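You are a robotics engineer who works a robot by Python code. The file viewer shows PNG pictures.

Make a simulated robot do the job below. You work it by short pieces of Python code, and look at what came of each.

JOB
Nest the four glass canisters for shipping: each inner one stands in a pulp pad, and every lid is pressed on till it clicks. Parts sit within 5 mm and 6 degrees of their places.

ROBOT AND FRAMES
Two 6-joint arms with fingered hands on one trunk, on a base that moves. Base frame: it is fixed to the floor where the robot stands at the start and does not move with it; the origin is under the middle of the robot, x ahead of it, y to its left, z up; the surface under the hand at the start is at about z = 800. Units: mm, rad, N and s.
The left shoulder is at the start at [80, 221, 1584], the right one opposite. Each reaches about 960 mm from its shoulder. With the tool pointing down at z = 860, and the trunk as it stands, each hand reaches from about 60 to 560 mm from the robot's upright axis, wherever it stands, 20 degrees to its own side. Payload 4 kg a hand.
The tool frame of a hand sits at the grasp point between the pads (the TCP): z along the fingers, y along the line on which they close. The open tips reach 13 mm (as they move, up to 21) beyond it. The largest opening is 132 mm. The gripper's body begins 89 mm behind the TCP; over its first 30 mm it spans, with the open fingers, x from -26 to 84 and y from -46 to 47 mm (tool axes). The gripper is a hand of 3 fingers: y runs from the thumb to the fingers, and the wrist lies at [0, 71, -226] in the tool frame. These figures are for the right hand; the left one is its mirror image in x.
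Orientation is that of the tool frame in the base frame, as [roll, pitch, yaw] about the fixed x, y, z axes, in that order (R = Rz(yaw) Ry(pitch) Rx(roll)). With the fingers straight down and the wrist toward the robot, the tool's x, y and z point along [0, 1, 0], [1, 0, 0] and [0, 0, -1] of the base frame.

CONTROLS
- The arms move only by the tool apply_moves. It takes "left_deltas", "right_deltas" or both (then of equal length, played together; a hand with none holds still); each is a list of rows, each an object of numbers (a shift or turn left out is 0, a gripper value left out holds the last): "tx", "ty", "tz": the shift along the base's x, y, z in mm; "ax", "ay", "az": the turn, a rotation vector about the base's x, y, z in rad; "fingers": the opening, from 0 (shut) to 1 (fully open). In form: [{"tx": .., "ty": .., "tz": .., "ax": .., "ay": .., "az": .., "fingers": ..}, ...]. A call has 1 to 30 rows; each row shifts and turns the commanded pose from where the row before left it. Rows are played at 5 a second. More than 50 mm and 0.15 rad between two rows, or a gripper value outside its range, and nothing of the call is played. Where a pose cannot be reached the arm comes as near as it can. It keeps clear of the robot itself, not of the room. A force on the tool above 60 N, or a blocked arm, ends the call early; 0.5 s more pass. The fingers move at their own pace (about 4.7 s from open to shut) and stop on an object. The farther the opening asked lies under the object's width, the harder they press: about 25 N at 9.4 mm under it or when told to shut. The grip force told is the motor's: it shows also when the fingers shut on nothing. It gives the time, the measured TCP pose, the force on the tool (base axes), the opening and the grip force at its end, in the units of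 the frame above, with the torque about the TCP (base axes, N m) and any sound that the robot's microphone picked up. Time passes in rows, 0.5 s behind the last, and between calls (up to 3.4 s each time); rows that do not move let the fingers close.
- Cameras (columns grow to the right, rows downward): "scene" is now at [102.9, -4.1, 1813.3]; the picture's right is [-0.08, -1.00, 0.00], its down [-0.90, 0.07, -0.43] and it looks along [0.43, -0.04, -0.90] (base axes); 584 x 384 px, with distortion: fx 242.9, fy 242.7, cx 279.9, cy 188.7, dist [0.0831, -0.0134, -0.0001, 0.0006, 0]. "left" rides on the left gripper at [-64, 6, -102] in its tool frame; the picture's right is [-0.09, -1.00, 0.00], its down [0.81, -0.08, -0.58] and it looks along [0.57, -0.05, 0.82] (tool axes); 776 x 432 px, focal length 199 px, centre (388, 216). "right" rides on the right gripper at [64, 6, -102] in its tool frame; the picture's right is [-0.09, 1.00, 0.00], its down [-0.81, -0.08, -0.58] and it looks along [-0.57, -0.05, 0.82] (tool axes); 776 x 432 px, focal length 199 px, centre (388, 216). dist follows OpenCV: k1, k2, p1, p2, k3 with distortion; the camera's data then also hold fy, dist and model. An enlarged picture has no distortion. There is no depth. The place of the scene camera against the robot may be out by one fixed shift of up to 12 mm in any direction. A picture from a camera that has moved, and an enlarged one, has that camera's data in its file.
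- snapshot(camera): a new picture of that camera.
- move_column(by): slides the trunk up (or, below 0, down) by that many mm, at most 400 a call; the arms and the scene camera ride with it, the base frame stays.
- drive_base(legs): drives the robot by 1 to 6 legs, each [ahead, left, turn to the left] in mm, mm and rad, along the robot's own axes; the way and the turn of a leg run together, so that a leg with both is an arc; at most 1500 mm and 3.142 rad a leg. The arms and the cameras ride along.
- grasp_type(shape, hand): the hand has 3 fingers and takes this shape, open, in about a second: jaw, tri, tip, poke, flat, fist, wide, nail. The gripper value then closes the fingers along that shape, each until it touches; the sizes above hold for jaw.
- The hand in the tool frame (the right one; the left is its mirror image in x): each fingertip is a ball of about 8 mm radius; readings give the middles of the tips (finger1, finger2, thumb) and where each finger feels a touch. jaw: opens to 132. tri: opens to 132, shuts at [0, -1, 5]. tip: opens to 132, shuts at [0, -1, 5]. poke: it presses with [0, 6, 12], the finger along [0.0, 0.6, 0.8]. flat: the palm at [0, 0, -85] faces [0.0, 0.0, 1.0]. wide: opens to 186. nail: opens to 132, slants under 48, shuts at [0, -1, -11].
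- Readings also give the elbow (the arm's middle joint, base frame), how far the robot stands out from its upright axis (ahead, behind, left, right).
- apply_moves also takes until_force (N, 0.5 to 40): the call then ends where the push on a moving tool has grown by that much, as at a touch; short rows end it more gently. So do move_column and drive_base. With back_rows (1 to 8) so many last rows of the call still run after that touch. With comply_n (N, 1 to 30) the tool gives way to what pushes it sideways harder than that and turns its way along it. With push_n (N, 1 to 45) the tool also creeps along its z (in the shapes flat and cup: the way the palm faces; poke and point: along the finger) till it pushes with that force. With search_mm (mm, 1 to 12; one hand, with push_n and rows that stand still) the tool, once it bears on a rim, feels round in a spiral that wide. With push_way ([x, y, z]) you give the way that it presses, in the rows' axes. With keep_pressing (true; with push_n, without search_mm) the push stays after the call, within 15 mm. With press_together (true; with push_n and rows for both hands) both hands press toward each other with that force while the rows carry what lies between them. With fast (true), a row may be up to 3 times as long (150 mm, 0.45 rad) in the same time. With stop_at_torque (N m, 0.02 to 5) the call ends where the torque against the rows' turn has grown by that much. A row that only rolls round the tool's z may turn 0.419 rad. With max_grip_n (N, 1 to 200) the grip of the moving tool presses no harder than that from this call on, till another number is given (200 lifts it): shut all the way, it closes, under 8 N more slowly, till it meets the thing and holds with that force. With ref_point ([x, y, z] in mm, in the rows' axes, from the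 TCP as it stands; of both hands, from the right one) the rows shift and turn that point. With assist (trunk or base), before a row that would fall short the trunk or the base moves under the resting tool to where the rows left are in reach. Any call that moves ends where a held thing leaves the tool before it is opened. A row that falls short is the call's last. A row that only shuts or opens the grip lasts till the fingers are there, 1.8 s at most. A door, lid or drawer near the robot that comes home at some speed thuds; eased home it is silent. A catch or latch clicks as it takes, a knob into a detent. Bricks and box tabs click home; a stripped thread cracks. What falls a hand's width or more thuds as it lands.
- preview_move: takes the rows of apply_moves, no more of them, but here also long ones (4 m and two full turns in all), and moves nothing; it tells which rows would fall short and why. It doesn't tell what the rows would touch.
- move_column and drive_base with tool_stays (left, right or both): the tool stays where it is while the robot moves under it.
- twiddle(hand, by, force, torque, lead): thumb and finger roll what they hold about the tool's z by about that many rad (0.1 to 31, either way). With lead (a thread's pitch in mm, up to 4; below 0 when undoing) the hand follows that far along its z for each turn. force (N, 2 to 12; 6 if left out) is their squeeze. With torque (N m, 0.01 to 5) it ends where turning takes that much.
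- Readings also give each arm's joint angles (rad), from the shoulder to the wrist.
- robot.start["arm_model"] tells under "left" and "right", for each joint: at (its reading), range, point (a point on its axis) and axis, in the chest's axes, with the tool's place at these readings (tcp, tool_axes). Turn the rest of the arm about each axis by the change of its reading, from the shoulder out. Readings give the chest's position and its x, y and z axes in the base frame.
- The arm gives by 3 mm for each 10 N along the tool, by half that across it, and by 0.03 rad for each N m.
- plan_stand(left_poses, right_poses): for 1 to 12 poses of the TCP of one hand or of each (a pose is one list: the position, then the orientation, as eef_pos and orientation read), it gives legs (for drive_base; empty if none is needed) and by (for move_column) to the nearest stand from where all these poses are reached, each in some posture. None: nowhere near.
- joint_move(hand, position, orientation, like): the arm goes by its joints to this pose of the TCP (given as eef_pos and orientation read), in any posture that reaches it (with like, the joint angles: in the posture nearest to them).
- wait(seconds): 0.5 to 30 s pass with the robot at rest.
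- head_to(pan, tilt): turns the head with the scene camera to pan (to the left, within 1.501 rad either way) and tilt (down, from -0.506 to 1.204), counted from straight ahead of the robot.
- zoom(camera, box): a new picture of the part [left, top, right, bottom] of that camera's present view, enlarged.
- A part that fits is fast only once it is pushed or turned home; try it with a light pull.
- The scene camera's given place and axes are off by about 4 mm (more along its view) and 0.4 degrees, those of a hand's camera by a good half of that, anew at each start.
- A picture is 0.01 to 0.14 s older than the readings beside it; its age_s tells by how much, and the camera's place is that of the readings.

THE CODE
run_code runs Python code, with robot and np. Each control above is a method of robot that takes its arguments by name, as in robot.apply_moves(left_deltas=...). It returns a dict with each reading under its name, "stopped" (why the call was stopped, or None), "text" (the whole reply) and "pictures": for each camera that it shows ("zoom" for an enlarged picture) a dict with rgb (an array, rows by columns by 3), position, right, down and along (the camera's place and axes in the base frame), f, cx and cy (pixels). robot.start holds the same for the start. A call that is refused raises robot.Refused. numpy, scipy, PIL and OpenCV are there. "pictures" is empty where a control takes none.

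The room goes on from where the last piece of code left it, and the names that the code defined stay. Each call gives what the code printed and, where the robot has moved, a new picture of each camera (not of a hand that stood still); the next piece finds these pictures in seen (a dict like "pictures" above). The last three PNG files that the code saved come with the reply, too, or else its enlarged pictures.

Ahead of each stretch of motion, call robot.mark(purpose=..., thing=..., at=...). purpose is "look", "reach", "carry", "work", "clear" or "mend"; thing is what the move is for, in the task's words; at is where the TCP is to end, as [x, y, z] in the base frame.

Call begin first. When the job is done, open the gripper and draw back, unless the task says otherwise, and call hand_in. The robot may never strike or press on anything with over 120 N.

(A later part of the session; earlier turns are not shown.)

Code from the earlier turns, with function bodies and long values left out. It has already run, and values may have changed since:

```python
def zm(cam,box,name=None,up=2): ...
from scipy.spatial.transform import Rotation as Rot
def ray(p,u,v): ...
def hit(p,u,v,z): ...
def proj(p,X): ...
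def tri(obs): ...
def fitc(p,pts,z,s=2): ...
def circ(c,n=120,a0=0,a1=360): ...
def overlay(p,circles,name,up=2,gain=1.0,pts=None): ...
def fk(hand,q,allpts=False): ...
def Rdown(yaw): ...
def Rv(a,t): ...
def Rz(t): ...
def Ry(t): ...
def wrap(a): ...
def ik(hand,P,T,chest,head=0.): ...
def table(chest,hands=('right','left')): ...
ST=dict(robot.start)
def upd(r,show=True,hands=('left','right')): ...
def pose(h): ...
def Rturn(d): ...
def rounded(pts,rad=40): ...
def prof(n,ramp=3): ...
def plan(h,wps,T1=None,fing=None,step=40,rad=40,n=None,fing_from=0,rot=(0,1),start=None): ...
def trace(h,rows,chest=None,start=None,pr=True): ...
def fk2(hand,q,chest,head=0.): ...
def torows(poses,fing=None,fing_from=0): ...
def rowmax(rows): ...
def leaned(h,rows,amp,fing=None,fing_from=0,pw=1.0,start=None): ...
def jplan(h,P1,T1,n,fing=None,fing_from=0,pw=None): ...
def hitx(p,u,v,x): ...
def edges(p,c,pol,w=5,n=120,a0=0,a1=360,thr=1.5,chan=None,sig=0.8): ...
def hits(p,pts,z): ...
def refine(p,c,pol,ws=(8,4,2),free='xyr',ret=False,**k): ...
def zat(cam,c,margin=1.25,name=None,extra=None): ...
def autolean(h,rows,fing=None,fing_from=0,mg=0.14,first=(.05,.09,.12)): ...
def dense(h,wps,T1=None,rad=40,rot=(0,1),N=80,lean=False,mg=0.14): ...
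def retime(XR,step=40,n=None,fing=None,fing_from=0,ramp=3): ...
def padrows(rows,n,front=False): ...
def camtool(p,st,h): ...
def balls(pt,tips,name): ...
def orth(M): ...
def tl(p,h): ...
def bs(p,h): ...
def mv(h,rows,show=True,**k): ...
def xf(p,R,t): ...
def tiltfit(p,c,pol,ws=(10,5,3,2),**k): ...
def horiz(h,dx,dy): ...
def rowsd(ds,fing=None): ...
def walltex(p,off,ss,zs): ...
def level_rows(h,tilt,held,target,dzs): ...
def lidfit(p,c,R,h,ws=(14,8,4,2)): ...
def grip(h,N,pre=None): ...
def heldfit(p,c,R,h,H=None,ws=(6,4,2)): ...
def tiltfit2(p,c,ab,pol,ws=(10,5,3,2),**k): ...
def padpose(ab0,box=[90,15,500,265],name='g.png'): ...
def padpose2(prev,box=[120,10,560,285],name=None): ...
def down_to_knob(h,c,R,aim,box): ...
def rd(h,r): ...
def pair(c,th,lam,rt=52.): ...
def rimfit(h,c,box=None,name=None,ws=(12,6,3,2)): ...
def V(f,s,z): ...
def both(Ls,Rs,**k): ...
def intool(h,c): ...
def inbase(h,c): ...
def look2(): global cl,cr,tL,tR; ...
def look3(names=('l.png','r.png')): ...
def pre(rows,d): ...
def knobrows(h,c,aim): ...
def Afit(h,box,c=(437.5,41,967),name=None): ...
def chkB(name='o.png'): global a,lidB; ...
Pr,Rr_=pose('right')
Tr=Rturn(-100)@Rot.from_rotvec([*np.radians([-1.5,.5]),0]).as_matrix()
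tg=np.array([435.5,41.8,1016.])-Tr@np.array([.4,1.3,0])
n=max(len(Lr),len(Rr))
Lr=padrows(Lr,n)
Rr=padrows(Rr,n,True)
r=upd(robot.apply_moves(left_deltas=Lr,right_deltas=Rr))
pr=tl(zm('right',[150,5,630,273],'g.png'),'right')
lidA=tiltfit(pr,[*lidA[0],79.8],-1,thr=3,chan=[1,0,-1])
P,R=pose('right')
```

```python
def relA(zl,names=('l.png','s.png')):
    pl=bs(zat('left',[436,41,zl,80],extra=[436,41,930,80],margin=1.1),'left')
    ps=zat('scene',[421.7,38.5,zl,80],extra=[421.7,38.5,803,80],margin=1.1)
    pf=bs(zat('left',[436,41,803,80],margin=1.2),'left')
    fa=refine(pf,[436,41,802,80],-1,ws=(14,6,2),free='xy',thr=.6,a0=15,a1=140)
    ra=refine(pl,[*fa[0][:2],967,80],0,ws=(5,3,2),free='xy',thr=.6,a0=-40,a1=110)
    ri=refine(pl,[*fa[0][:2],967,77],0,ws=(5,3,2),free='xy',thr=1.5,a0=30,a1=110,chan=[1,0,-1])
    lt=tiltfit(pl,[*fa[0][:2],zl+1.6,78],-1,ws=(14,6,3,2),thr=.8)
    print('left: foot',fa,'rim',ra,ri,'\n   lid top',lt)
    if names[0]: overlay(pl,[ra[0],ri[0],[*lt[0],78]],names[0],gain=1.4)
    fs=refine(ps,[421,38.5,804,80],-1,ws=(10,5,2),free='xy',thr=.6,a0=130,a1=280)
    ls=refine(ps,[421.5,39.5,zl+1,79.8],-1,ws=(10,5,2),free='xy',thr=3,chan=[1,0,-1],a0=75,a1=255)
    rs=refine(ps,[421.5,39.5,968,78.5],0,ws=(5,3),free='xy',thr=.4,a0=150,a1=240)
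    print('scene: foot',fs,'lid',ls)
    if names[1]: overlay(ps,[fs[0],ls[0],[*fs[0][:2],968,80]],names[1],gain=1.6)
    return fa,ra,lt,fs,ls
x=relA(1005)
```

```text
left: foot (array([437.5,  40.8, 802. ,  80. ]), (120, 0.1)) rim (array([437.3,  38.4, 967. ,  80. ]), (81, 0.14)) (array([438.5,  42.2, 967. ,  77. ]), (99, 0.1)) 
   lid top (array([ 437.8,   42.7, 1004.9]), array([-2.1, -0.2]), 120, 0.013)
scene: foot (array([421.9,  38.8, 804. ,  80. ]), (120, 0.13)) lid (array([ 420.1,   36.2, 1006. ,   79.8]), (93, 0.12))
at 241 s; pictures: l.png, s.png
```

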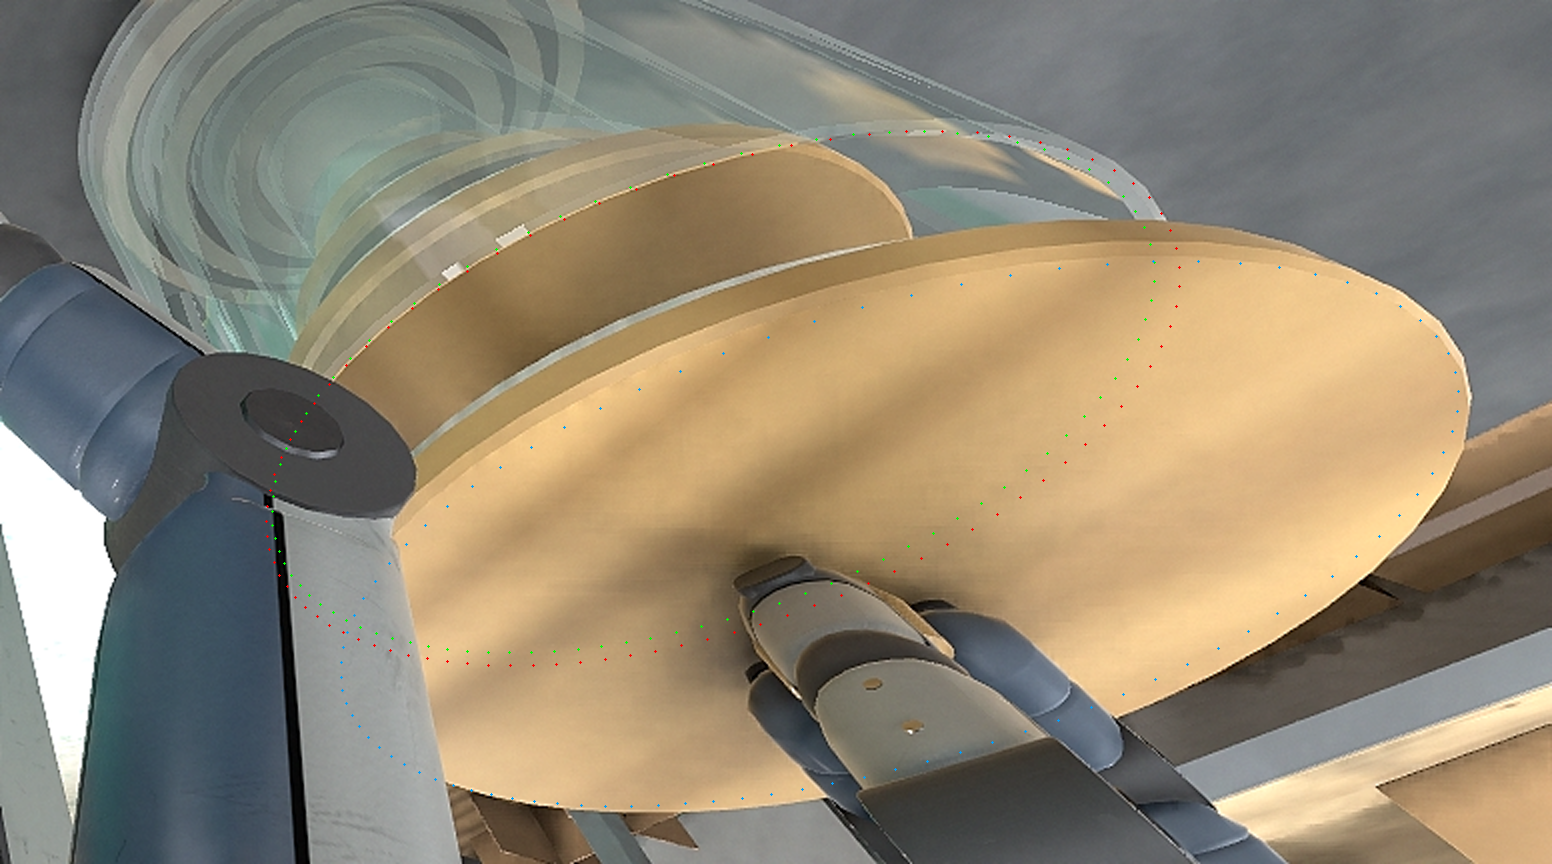

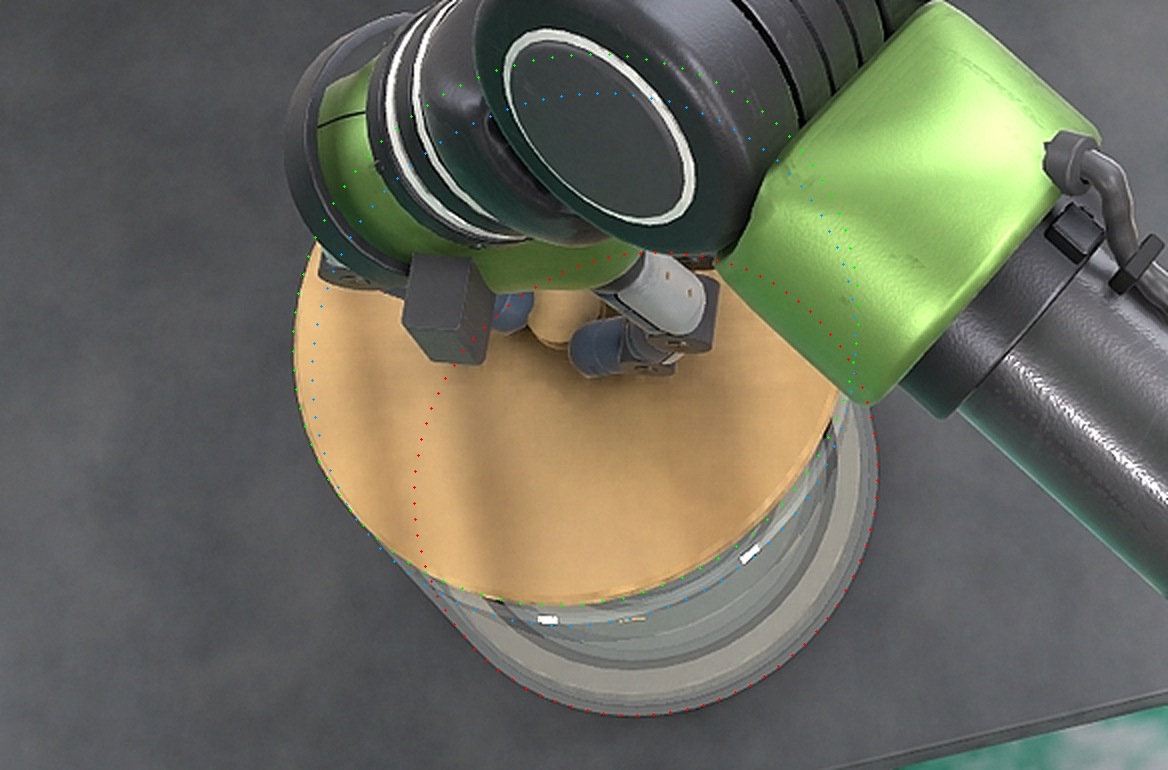

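```python
rows=level_rows('right',lidA[1],lidA[0],intool('right',np.array([435.7,41.9,968])),[3,6,6,4])
r=mv('right',rows,show=False);rd('right',r)
def chkA():
    global lidA
    pr=tl(zm('right',[150,5,630,273]),'right');lidA=tiltfit(pr,[*lidA[0],79.8],-1,thr=3,chan=[1,0,-1]);P,R=pose('right');print(lidA,np.round(inbase('right',lidA[0]),1),np.round(R@Rot.from_rotvec([*np.radians(lidA[1]),0]).as_matrix()[:,2],3))
    return inbase('right',lidA[0])[2]
z=chkA();x=relA(z-1.5)
```

```text
gap 37.2 shift [0.2 0.2] turn deg [ 2.1 -0.2  0. ]
242.4 [435.1, 42.1, 997.7] [0.2, 0.0, -1.7] None [-0.02, -0.01, 0.0] None 
(array([ 0.6,  1.1, 13.2]), array([-0.6, -0.1]), 137, 0.058) [435.6  41.  984.5] [ 0.007 -0.002 -1.   ]
left: foot (array([437.2,  40.8, 802. ,  80. ]), (120, 0.09)) rim (array([437.9,  41.8, 967. ,  80. ]), (84, 0.07)) (array([438.4,  42.3, 967. ,  77. ]), (98, 0.09)) 
   lid top (array([438.7,  46.5, 985.2]), array([-0.7, -0.5]), 130, 0.08)
scene: foot (array([421.9,  38.7, 804. ,  80. ]), (120, 0.09)) lid (array([420.9,  37.2, 984. ,  79.8]), (109, 0.1))
at 242 s; pictures: scene, right, l.png, s.png
```

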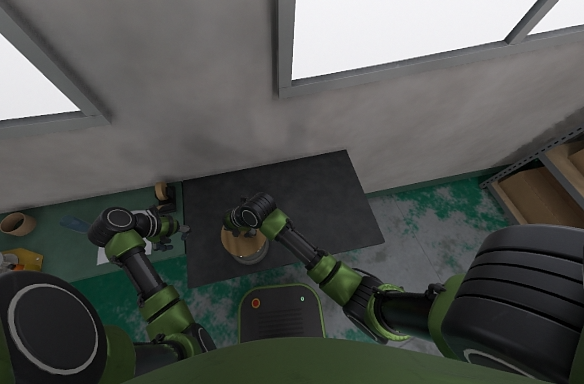

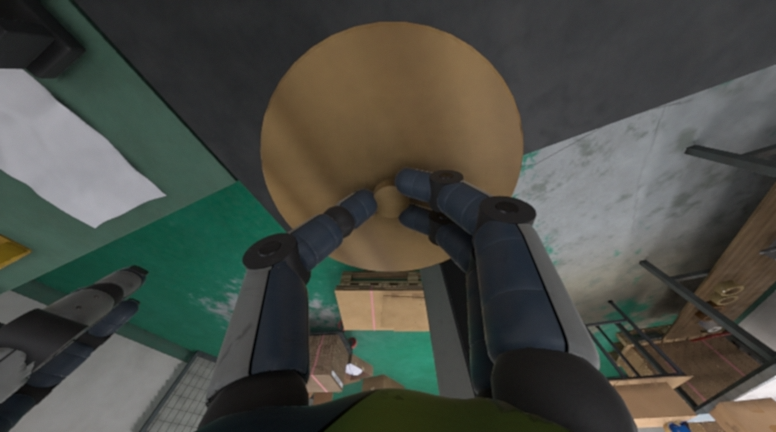

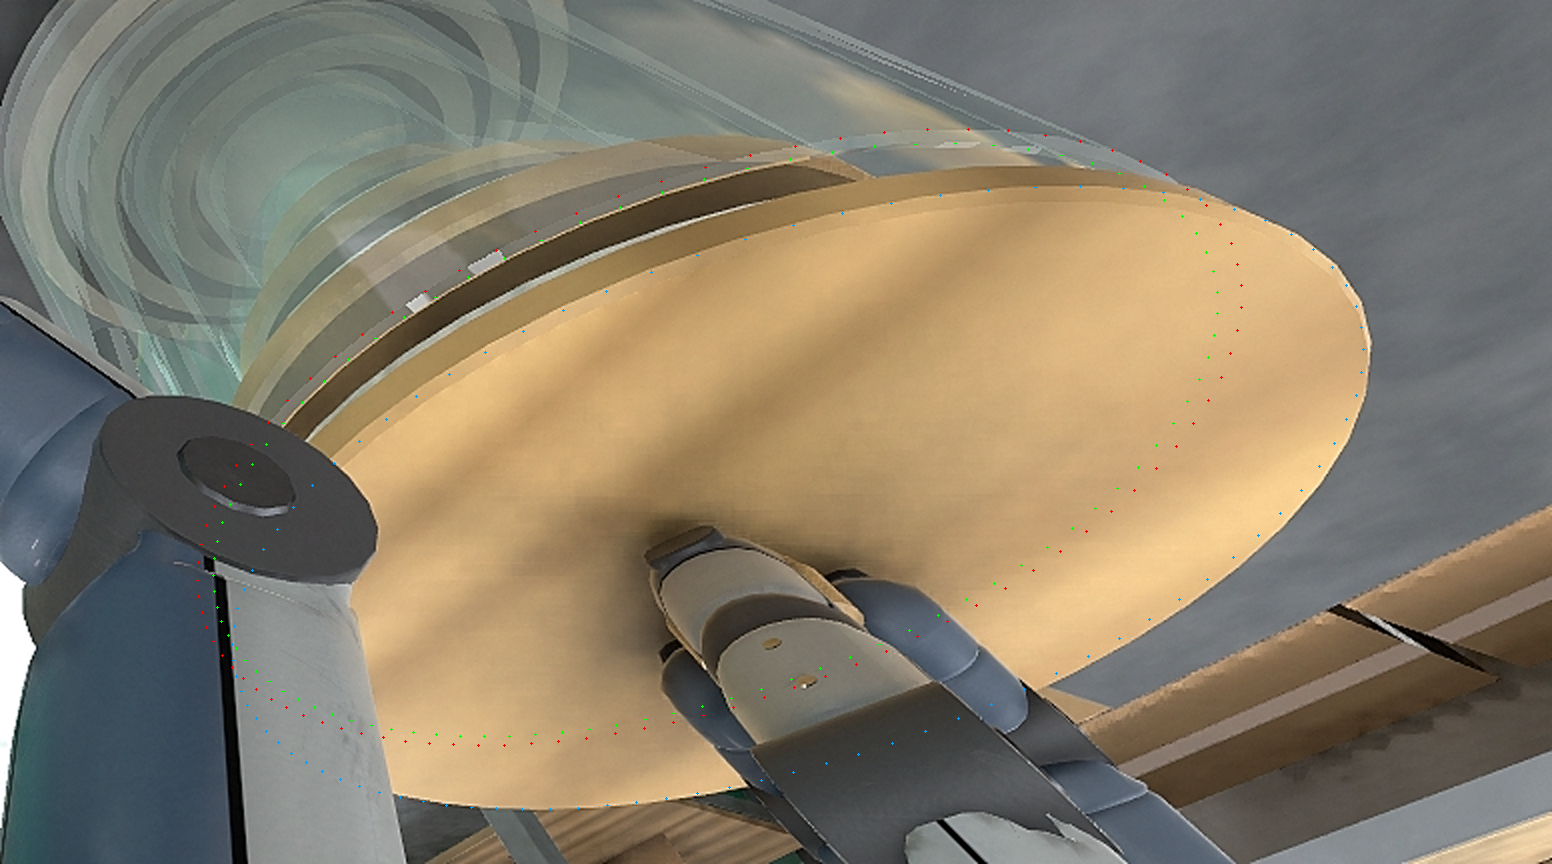

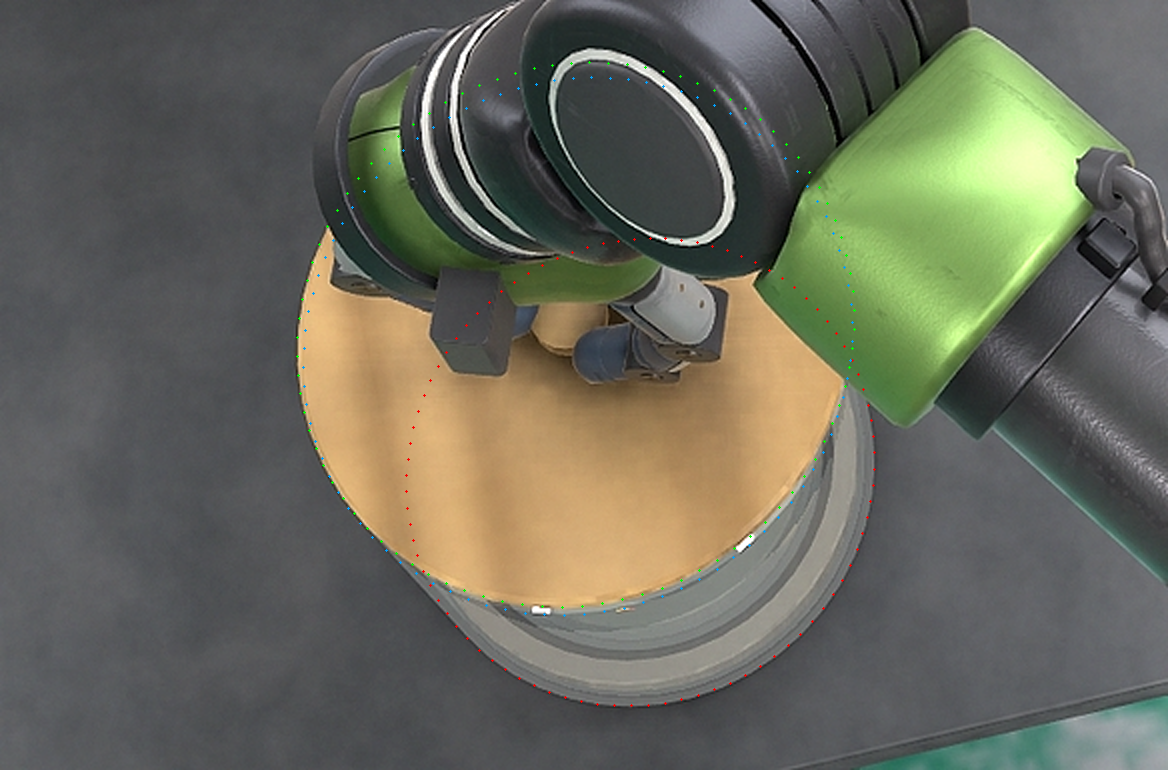

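```python
r=mv('right',rowsd([[0,.6,-2]]+[[0,0,-3]]*2+[[0,0,-2]]*5),until_force=4,show=False);rd('right',r)
z=chkA()
def sideA(name='l.png'):
    pl=bs(zat('left',[436,41,975,80],extra=[436,41,940,80],margin=1.1,name=name),'left')
    print('left cam lid edge',tiltfit(pl,[437.7,41.2,971.5,79.8],-1,ws=(6,3,2),thr=.8))
sideA()
```

```text
244.0 [435.6, 43.1, 989.6] [-0.2, -2.5, 0.4] None [-0.04, 0.04, -0.01] None stopped in row 6 (right hand):
(array([ 0.5,  1.5, 13.1]), array([-0.5, -1. ]), 131, 0.054) [435.9  41.6 976.5] [-0.01   0.003 -1.   ]
left cam lid edge (array([439.5,  40.8, 973.2]), array([-0.4,  0.3]), 118, 0.052)
at 244 s; pictures: scene, right, l.png
```

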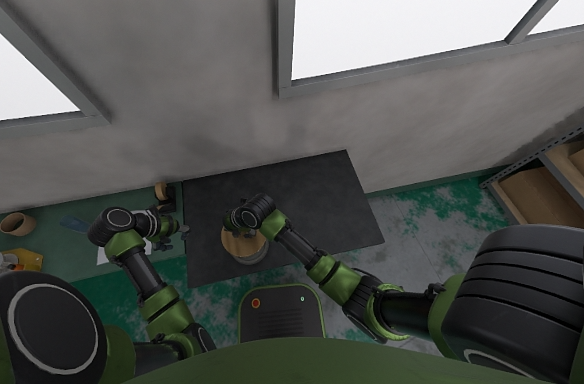

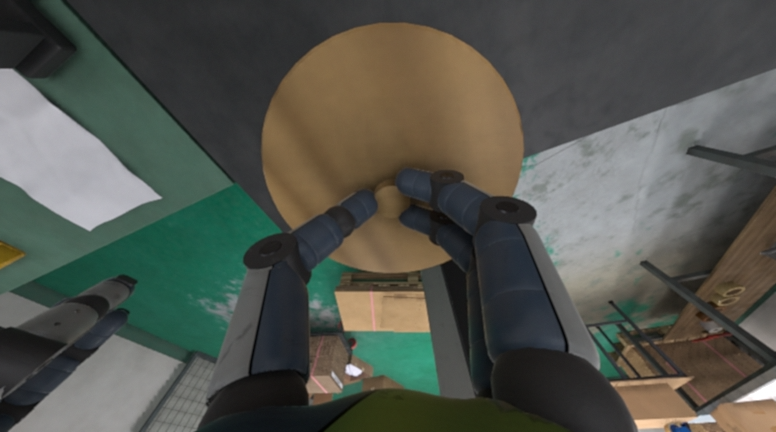

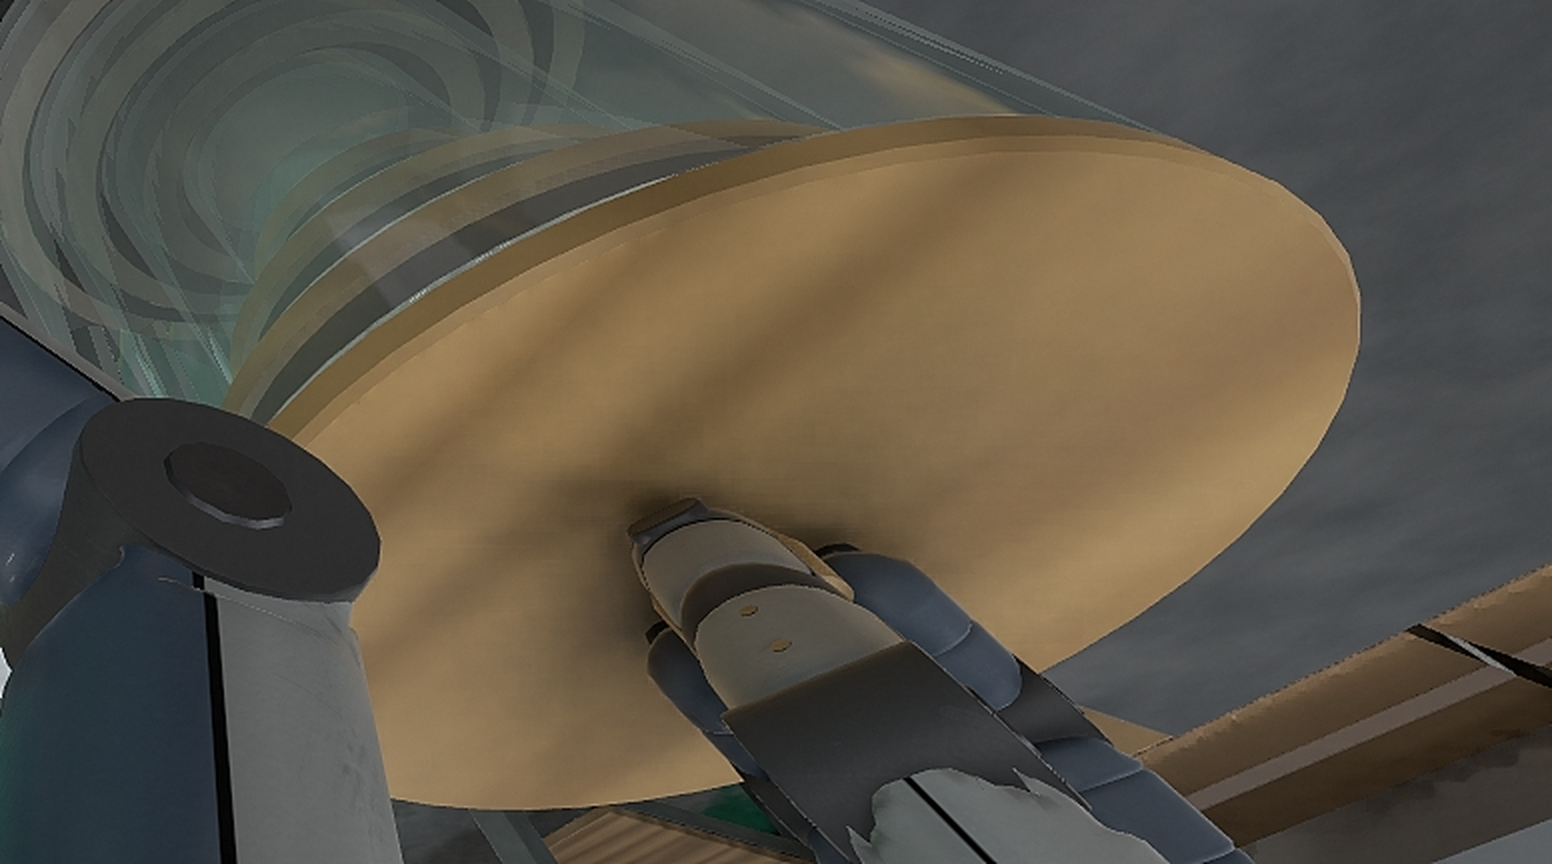

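```python
robot.mark(purpose='work',thing='lid of the largest canister',at=[436,43,987])
r=mv('right',[dict(tz=-1.5,ty=-.5)]+[dict(tz=-1.5)]*5,show=False);rd('right',r);dn=9;snap=r.get('heard')
for i in range(5):
    fz=ST['right_contact_force'][2]
    if (snap and fz>19) or fz>30: break
    r=mv('right',[dict(tz=-1.)]*2,show=False);rd('right',r);dn+=2;snap=snap or r.get('heard')
print(dn,snap);z=chkA();sideA()
```

```text
245.5 [436.0, 42.9, 986.7] [-1.9, -3.5, 14.5] None [-0.08, 0.02, 0.05] snap 
245.9 [436.1, 43.0, 986.5] [-2.5, -2.2, 16.5] None [0.0, 0.02, 0.02] None 
246.4 [436.3, 42.5, 985.8] [-2.6, -4.3, 18.8] None [-0.09, 0.02, -0.02] None 
247.0 [436.3, 42.9, 985.6] [-2.1, -3.7, 24.0] None [-0.2, 0.04, -0.02] None 
15 snap
(array([ 0.5,  2.6, 11.2]), array([-0.7, -1.3]), 124, 0.06) [436.5  40.3 974.4] [-0.009 -0.    -1.   ]
left cam lid edge (array([436.5,  39.5, 971.7]), array([ 0. , -0.2]), 78, 0.051)
at 247 s; pictures: scene, right, l.png
```

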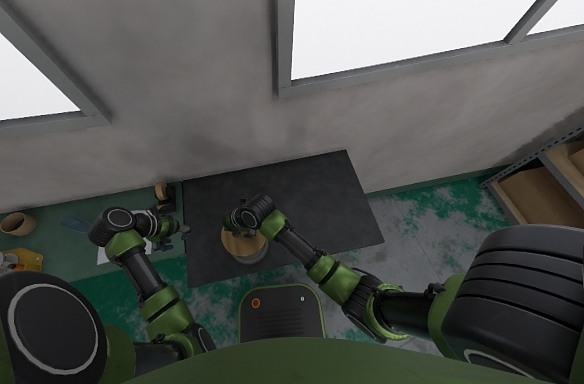

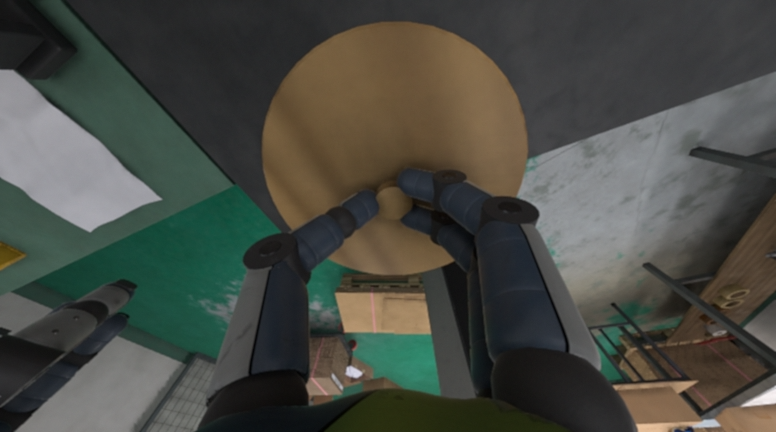

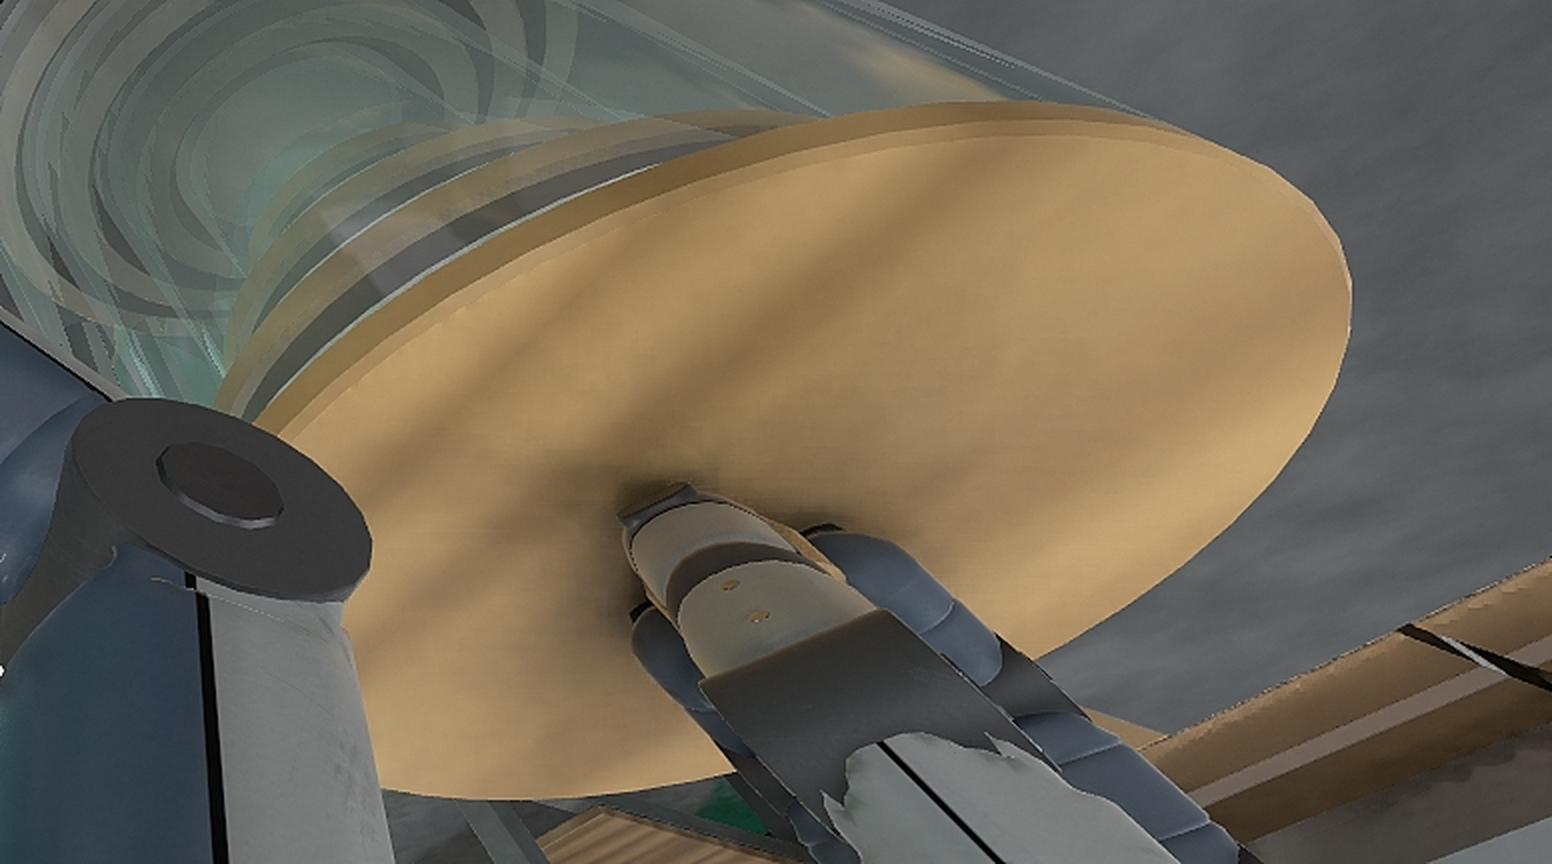

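```python
r=mv('right',[dict(tz=3.5)]*3,show=False);rd('right',r)
for i in range(6):
    fz=ST['right_contact_force'][2]
    if fz<-3.0 or r.get('heard'): break
    r=mv('right',[dict(tz=float(np.clip((fz+3.6)/2.6,.5,1.8)))],show=False);rd('right',r)
if not r.get('heard'):
    robot.mark(purpose='clear',thing='lid of the largest canister',at=[470,-170,1050])
    r=mv('right',[dict(fingers=30/132)])
z=chkA();sideA()
```

```text
247.8 [436.1, 44.8, 987.3] [-0.8, -0.8, 4.4] None [-0.12, 0.05, -0.02] None 
248.2 [436.1, 44.6, 987.7] [-2.0, 0.9, 0.1] None [-0.08, 0.09, -0.05] None 
248.6 [435.7, 43.5, 988.3] [0.4, 1.2, -3.6] None [-0.07, 0.02, 0.0] None 
time_s: 249.8
right_eef_pos: [436.6, 43.4, 988.9]
right_orientation: [-3.133, -0.008, -0.176]
right_contact_force: [-0.2, -0.6, 0.3]
right_mean force: [-0.47, 0.19, -0.77]
right_torque: [-0.01, 0.02, 0.03]
right_width: 30.2
right_grasp_force: 0.0
right_shape: jaw
right_fingertips: [[11.8, 22.1, 5.1], [-12.7, 22.6, 4.8], [0.5, -23.6, 4.3]]
robot x, y, heading: [82.6, -64.3, -0.002]
chest position: [83.5, -60.9, 1583.9]
(array([ 0.3,  2. , 13.4]), array([-0.6, -1. ]), 135, 0.052) [436.7  41.5 975.5] [-0.01 -0.   -1.  ]
left cam lid edge (array([437.4,  40.7, 972.2]), array([-0. , -0.2]), 76, 0.066)
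at 250 s; pictures: scene, right, l.png
```

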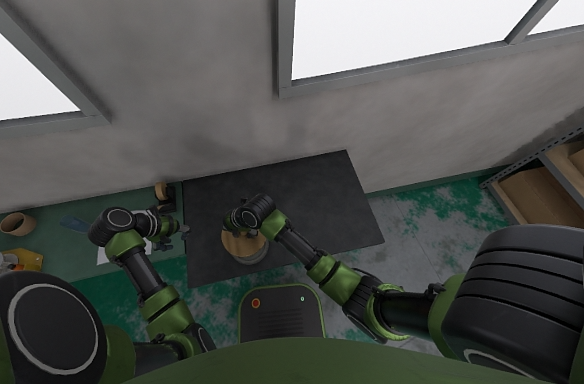

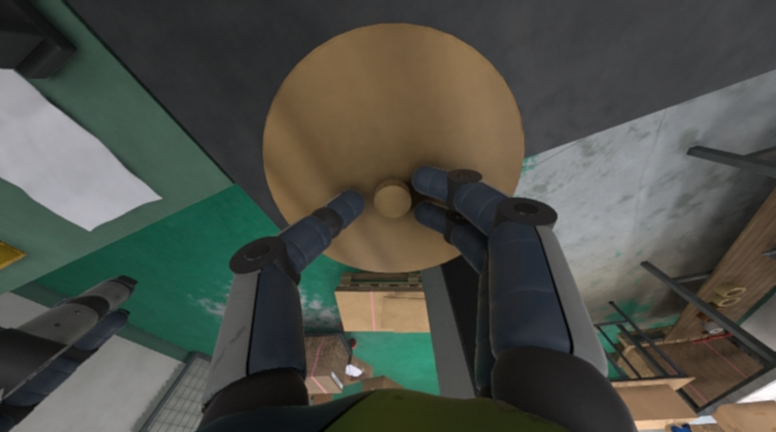

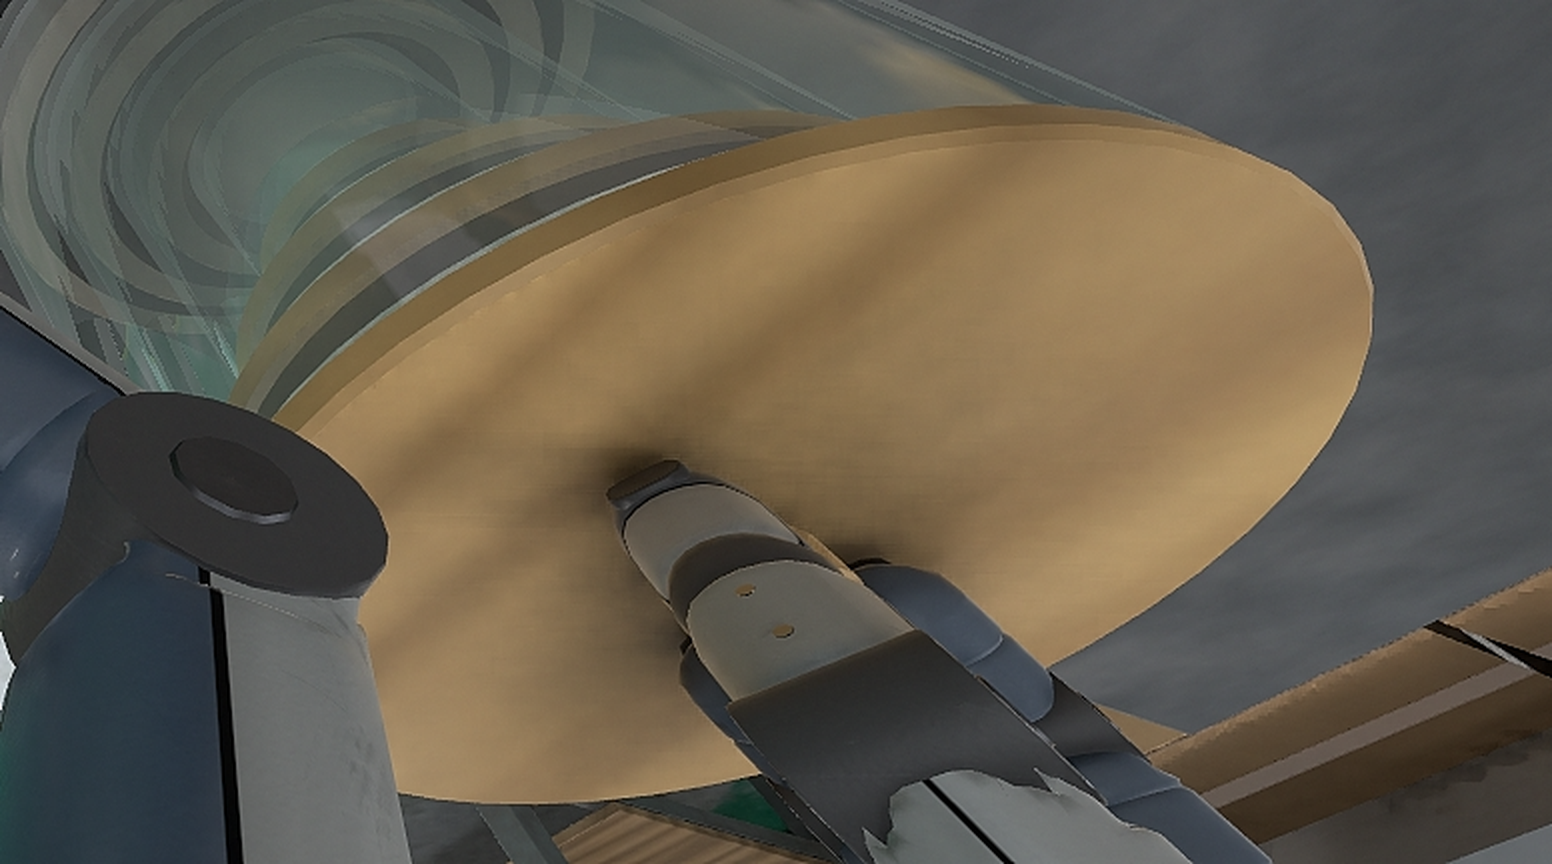

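```python
P,R=pose('right')
robot.mark(purpose='clear',thing='lid of the largest canister',at=[440,-230,1030])
rows=retime(dense('right',[P+[0,0,52],[440,-230,1030]],None,rad=25,N=200),step=36,fing=70,fing_from=2);trace('right',rows)
r=mv('right',rows)
pr=bs(zat('right',[436,42,990,80],extra=[436,42,803,80],margin=1.08,name='r.png'),'right')
pl=bs(zat('left',[436,41,990,80],extra=[436,41,803,80],margin=1.08,name='l.png'),'left')
ps=zat('scene',[421.7,38.5,975,80],extra=[421.7,38.5,803,80],name='s.png',margin=1.15)
```

```text
12 rows, margins [0.55 0.53 0.52 0.59 0.56 0.52 0.49 0.48 0.46 0.39 0.35 0.34]
time_s: 252.8
right_eef_pos: [437.2, -229.4, 1029.0]
right_orientation: [-3.131, -0.008, -0.175]
right_contact_force: [-0.3, -0.8, -1.4]
right_torque: [0.02, -0.01, 0.03]
right_width: 69.4
right_grasp_force: 0.0
right_shape: jaw
right_fingertips: [[11.4, 42.0, 4.7], [-11.8, 43.4, 4.9], [0.2, -43.9, 4.1]]
robot x, y, heading: [82.6, -64.3, -0.002]
chest position: [83.2, -61.6, 1583.9]
at 253 s; pictures: scene, right, r.png, l.png, s.png
```

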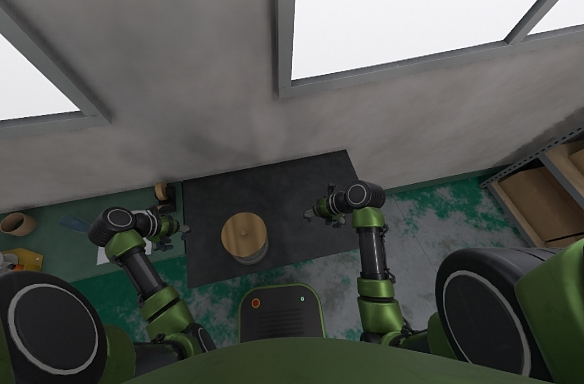

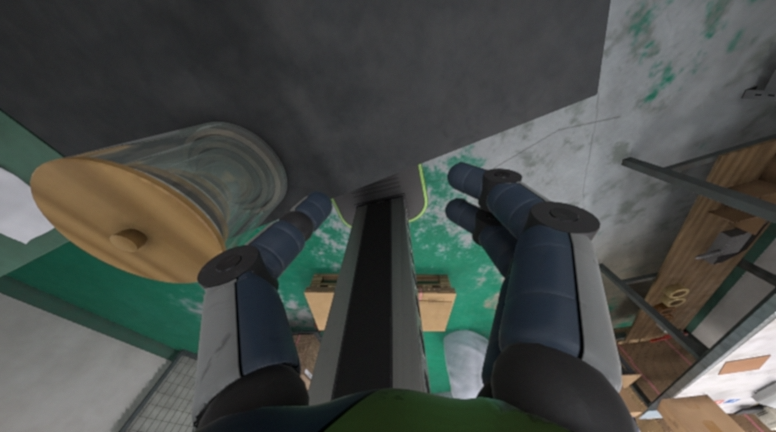

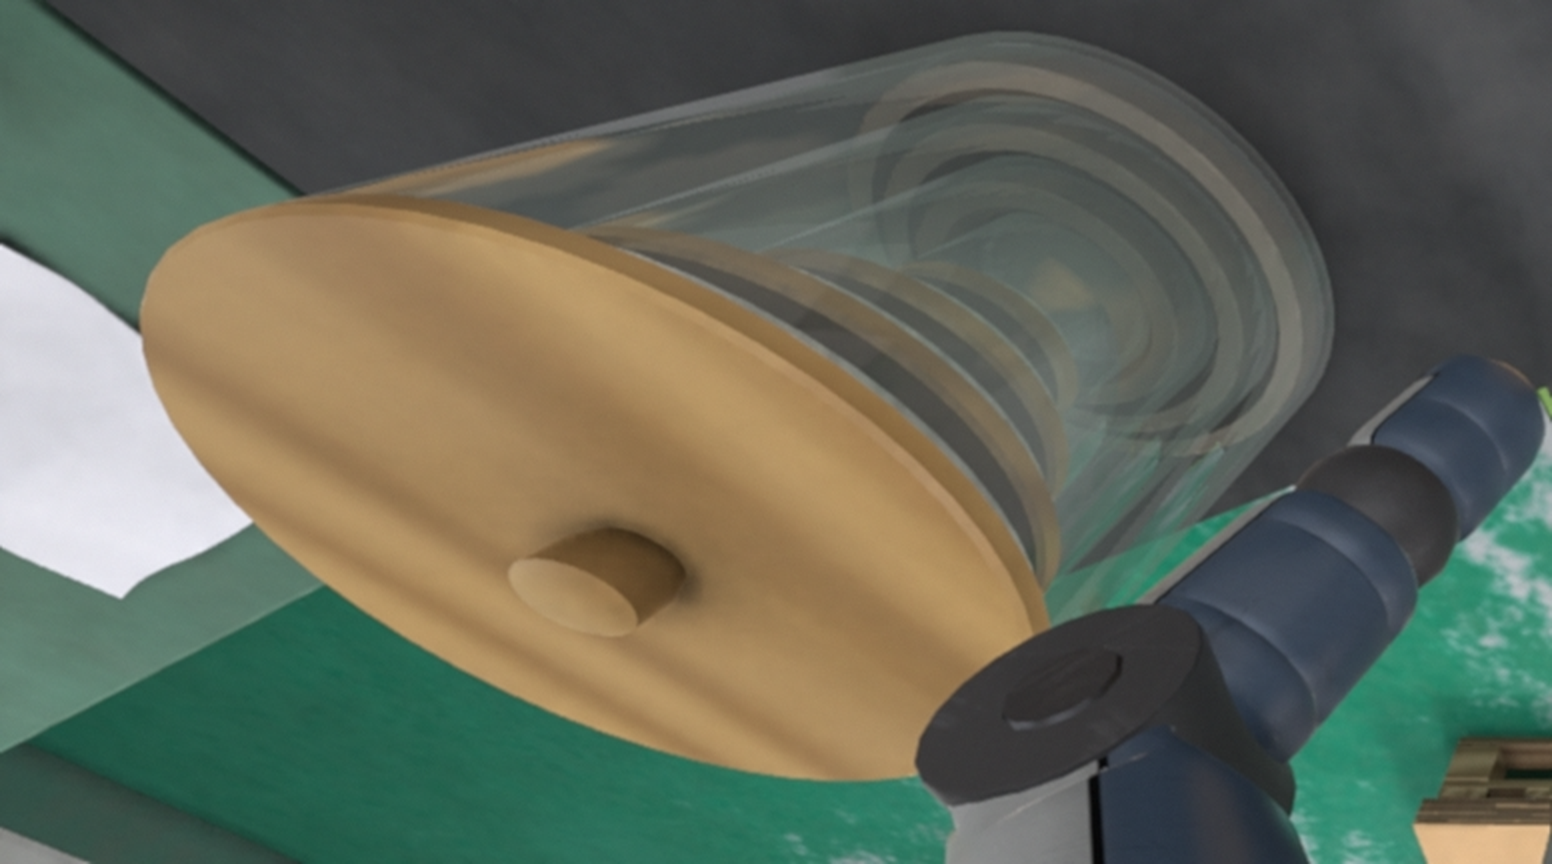

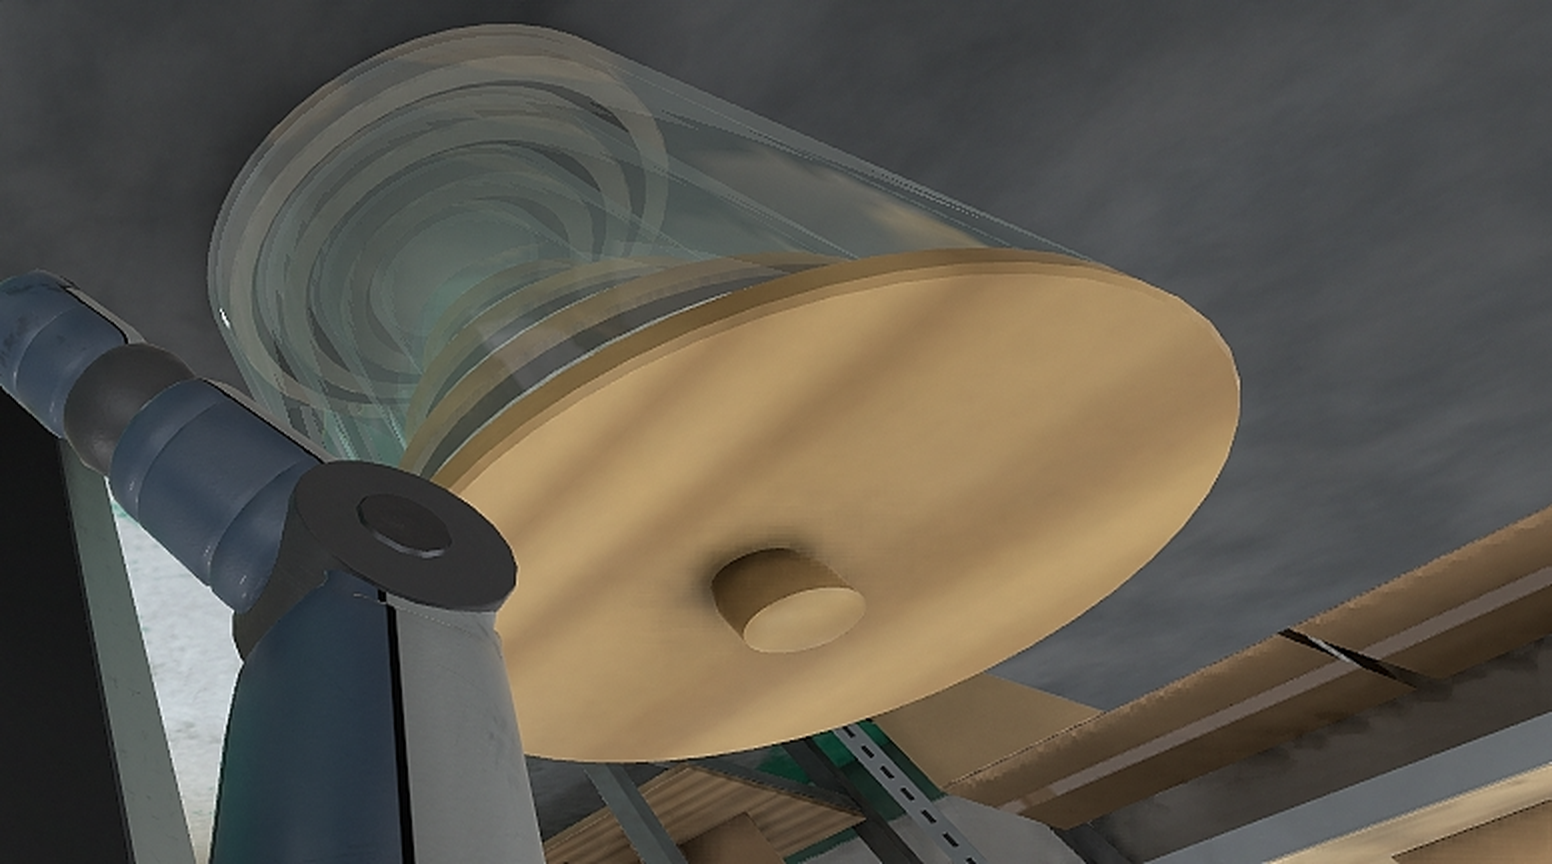

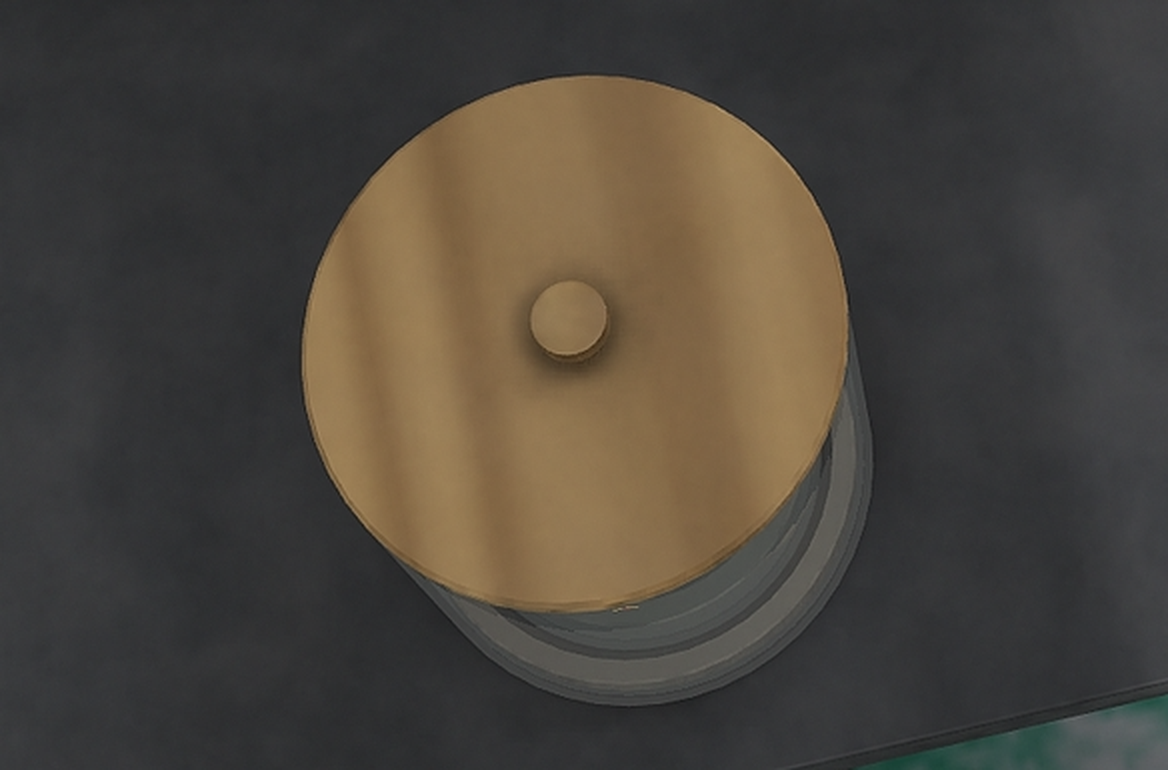

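```python
for h,c0,a0,a1,nm in (('left',[437.4,40.7,972.2],15,130,'l.png'),('right',[436,42,973.5],-130,-15,'r.png')):
    pf=pl if h=='left' else pr
    t=tiltfit(pf,[*c0,79.8],-1,ws=(8,4,2),thr=.8);print(h,'lid A',t)
    p=bs(zat(h,[436,41,925,63],extra=[436,41,803,80],margin=1.05),h)
    fa=refine(p,[*c0[:2],802,80],-1,ws=(14,6,2),free='xy',thr=.6,a0=a0,a1=a1);c=fa[0][:2];print('  foot A',fa)
    cs=[fa[0]]
    for nme,z_,r_ in (('lid B',936.3,62.9),('lid C',906,45.9),('lid D',875.7,28.9)):
        o=refine(p,[*c,z_,r_],-1,ws=(8,4,2),free='xy',thr=.4,a0=a0,a1=a1,chan=[1,0,-1]);print('  ',nme,np.round(o[0][:2]-c,1),o[1]);cs.append(o[0])
    for nme,z_,r_ in (('pad L',820,67),('pad M',827.7,50),('pad S',835.4,33)):
        o=refine(p,[*c,z_,r_],1,ws=(5,3,2),free='xy',thr=.25,a0=a0-20,a1=a1+20);print('  ',nme,np.round(o[0][:2]-c,1),o[1]);cs.append(o[0])
    overlay(p,cs,nm,gain=1.8)
```

```text
left lid A (array([437.3,  41.2, 972.6]), array([-0.3,  0.2]), 140, 0.031)
  foot A (array([437.1,  41.1, 802. ,  80. ]), (120, 0.04))
   lid B [-0.1  1.5] (110, 0.0)
   lid C [0.  2.3] (120, 0.0)
   lid D [0.6 1.9] (120, 0.01)
   pad L [-0.8  0.8] (120, 0.0)
   pad M [-0.7  0.1] (118, 0.12)
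   pad S [ 0.4 -0.8] (105, 0.2)
right lid A (array([436. ,  42. , 974.3]), array([0.4, 0.3]), 132, 0.009)
  foot A (array([435.4,  43.9, 802. ,  80. ]), (120, 0.12))
   lid B [ 0.  -0.6] (120, 0.09)
   lid C [ 0.1 -1.8] (120, 0.0)
   lid D [ 0.7 -4.1] (120, 0.01)
   pad L [-0.8 -0.4] (120, 0.14)
   pad M [-0.9  0.6] (120, 0.13)
   pad S [0.2 1.5] (120, 0.15)
at 253 s; pictures: l.png, r.png
```

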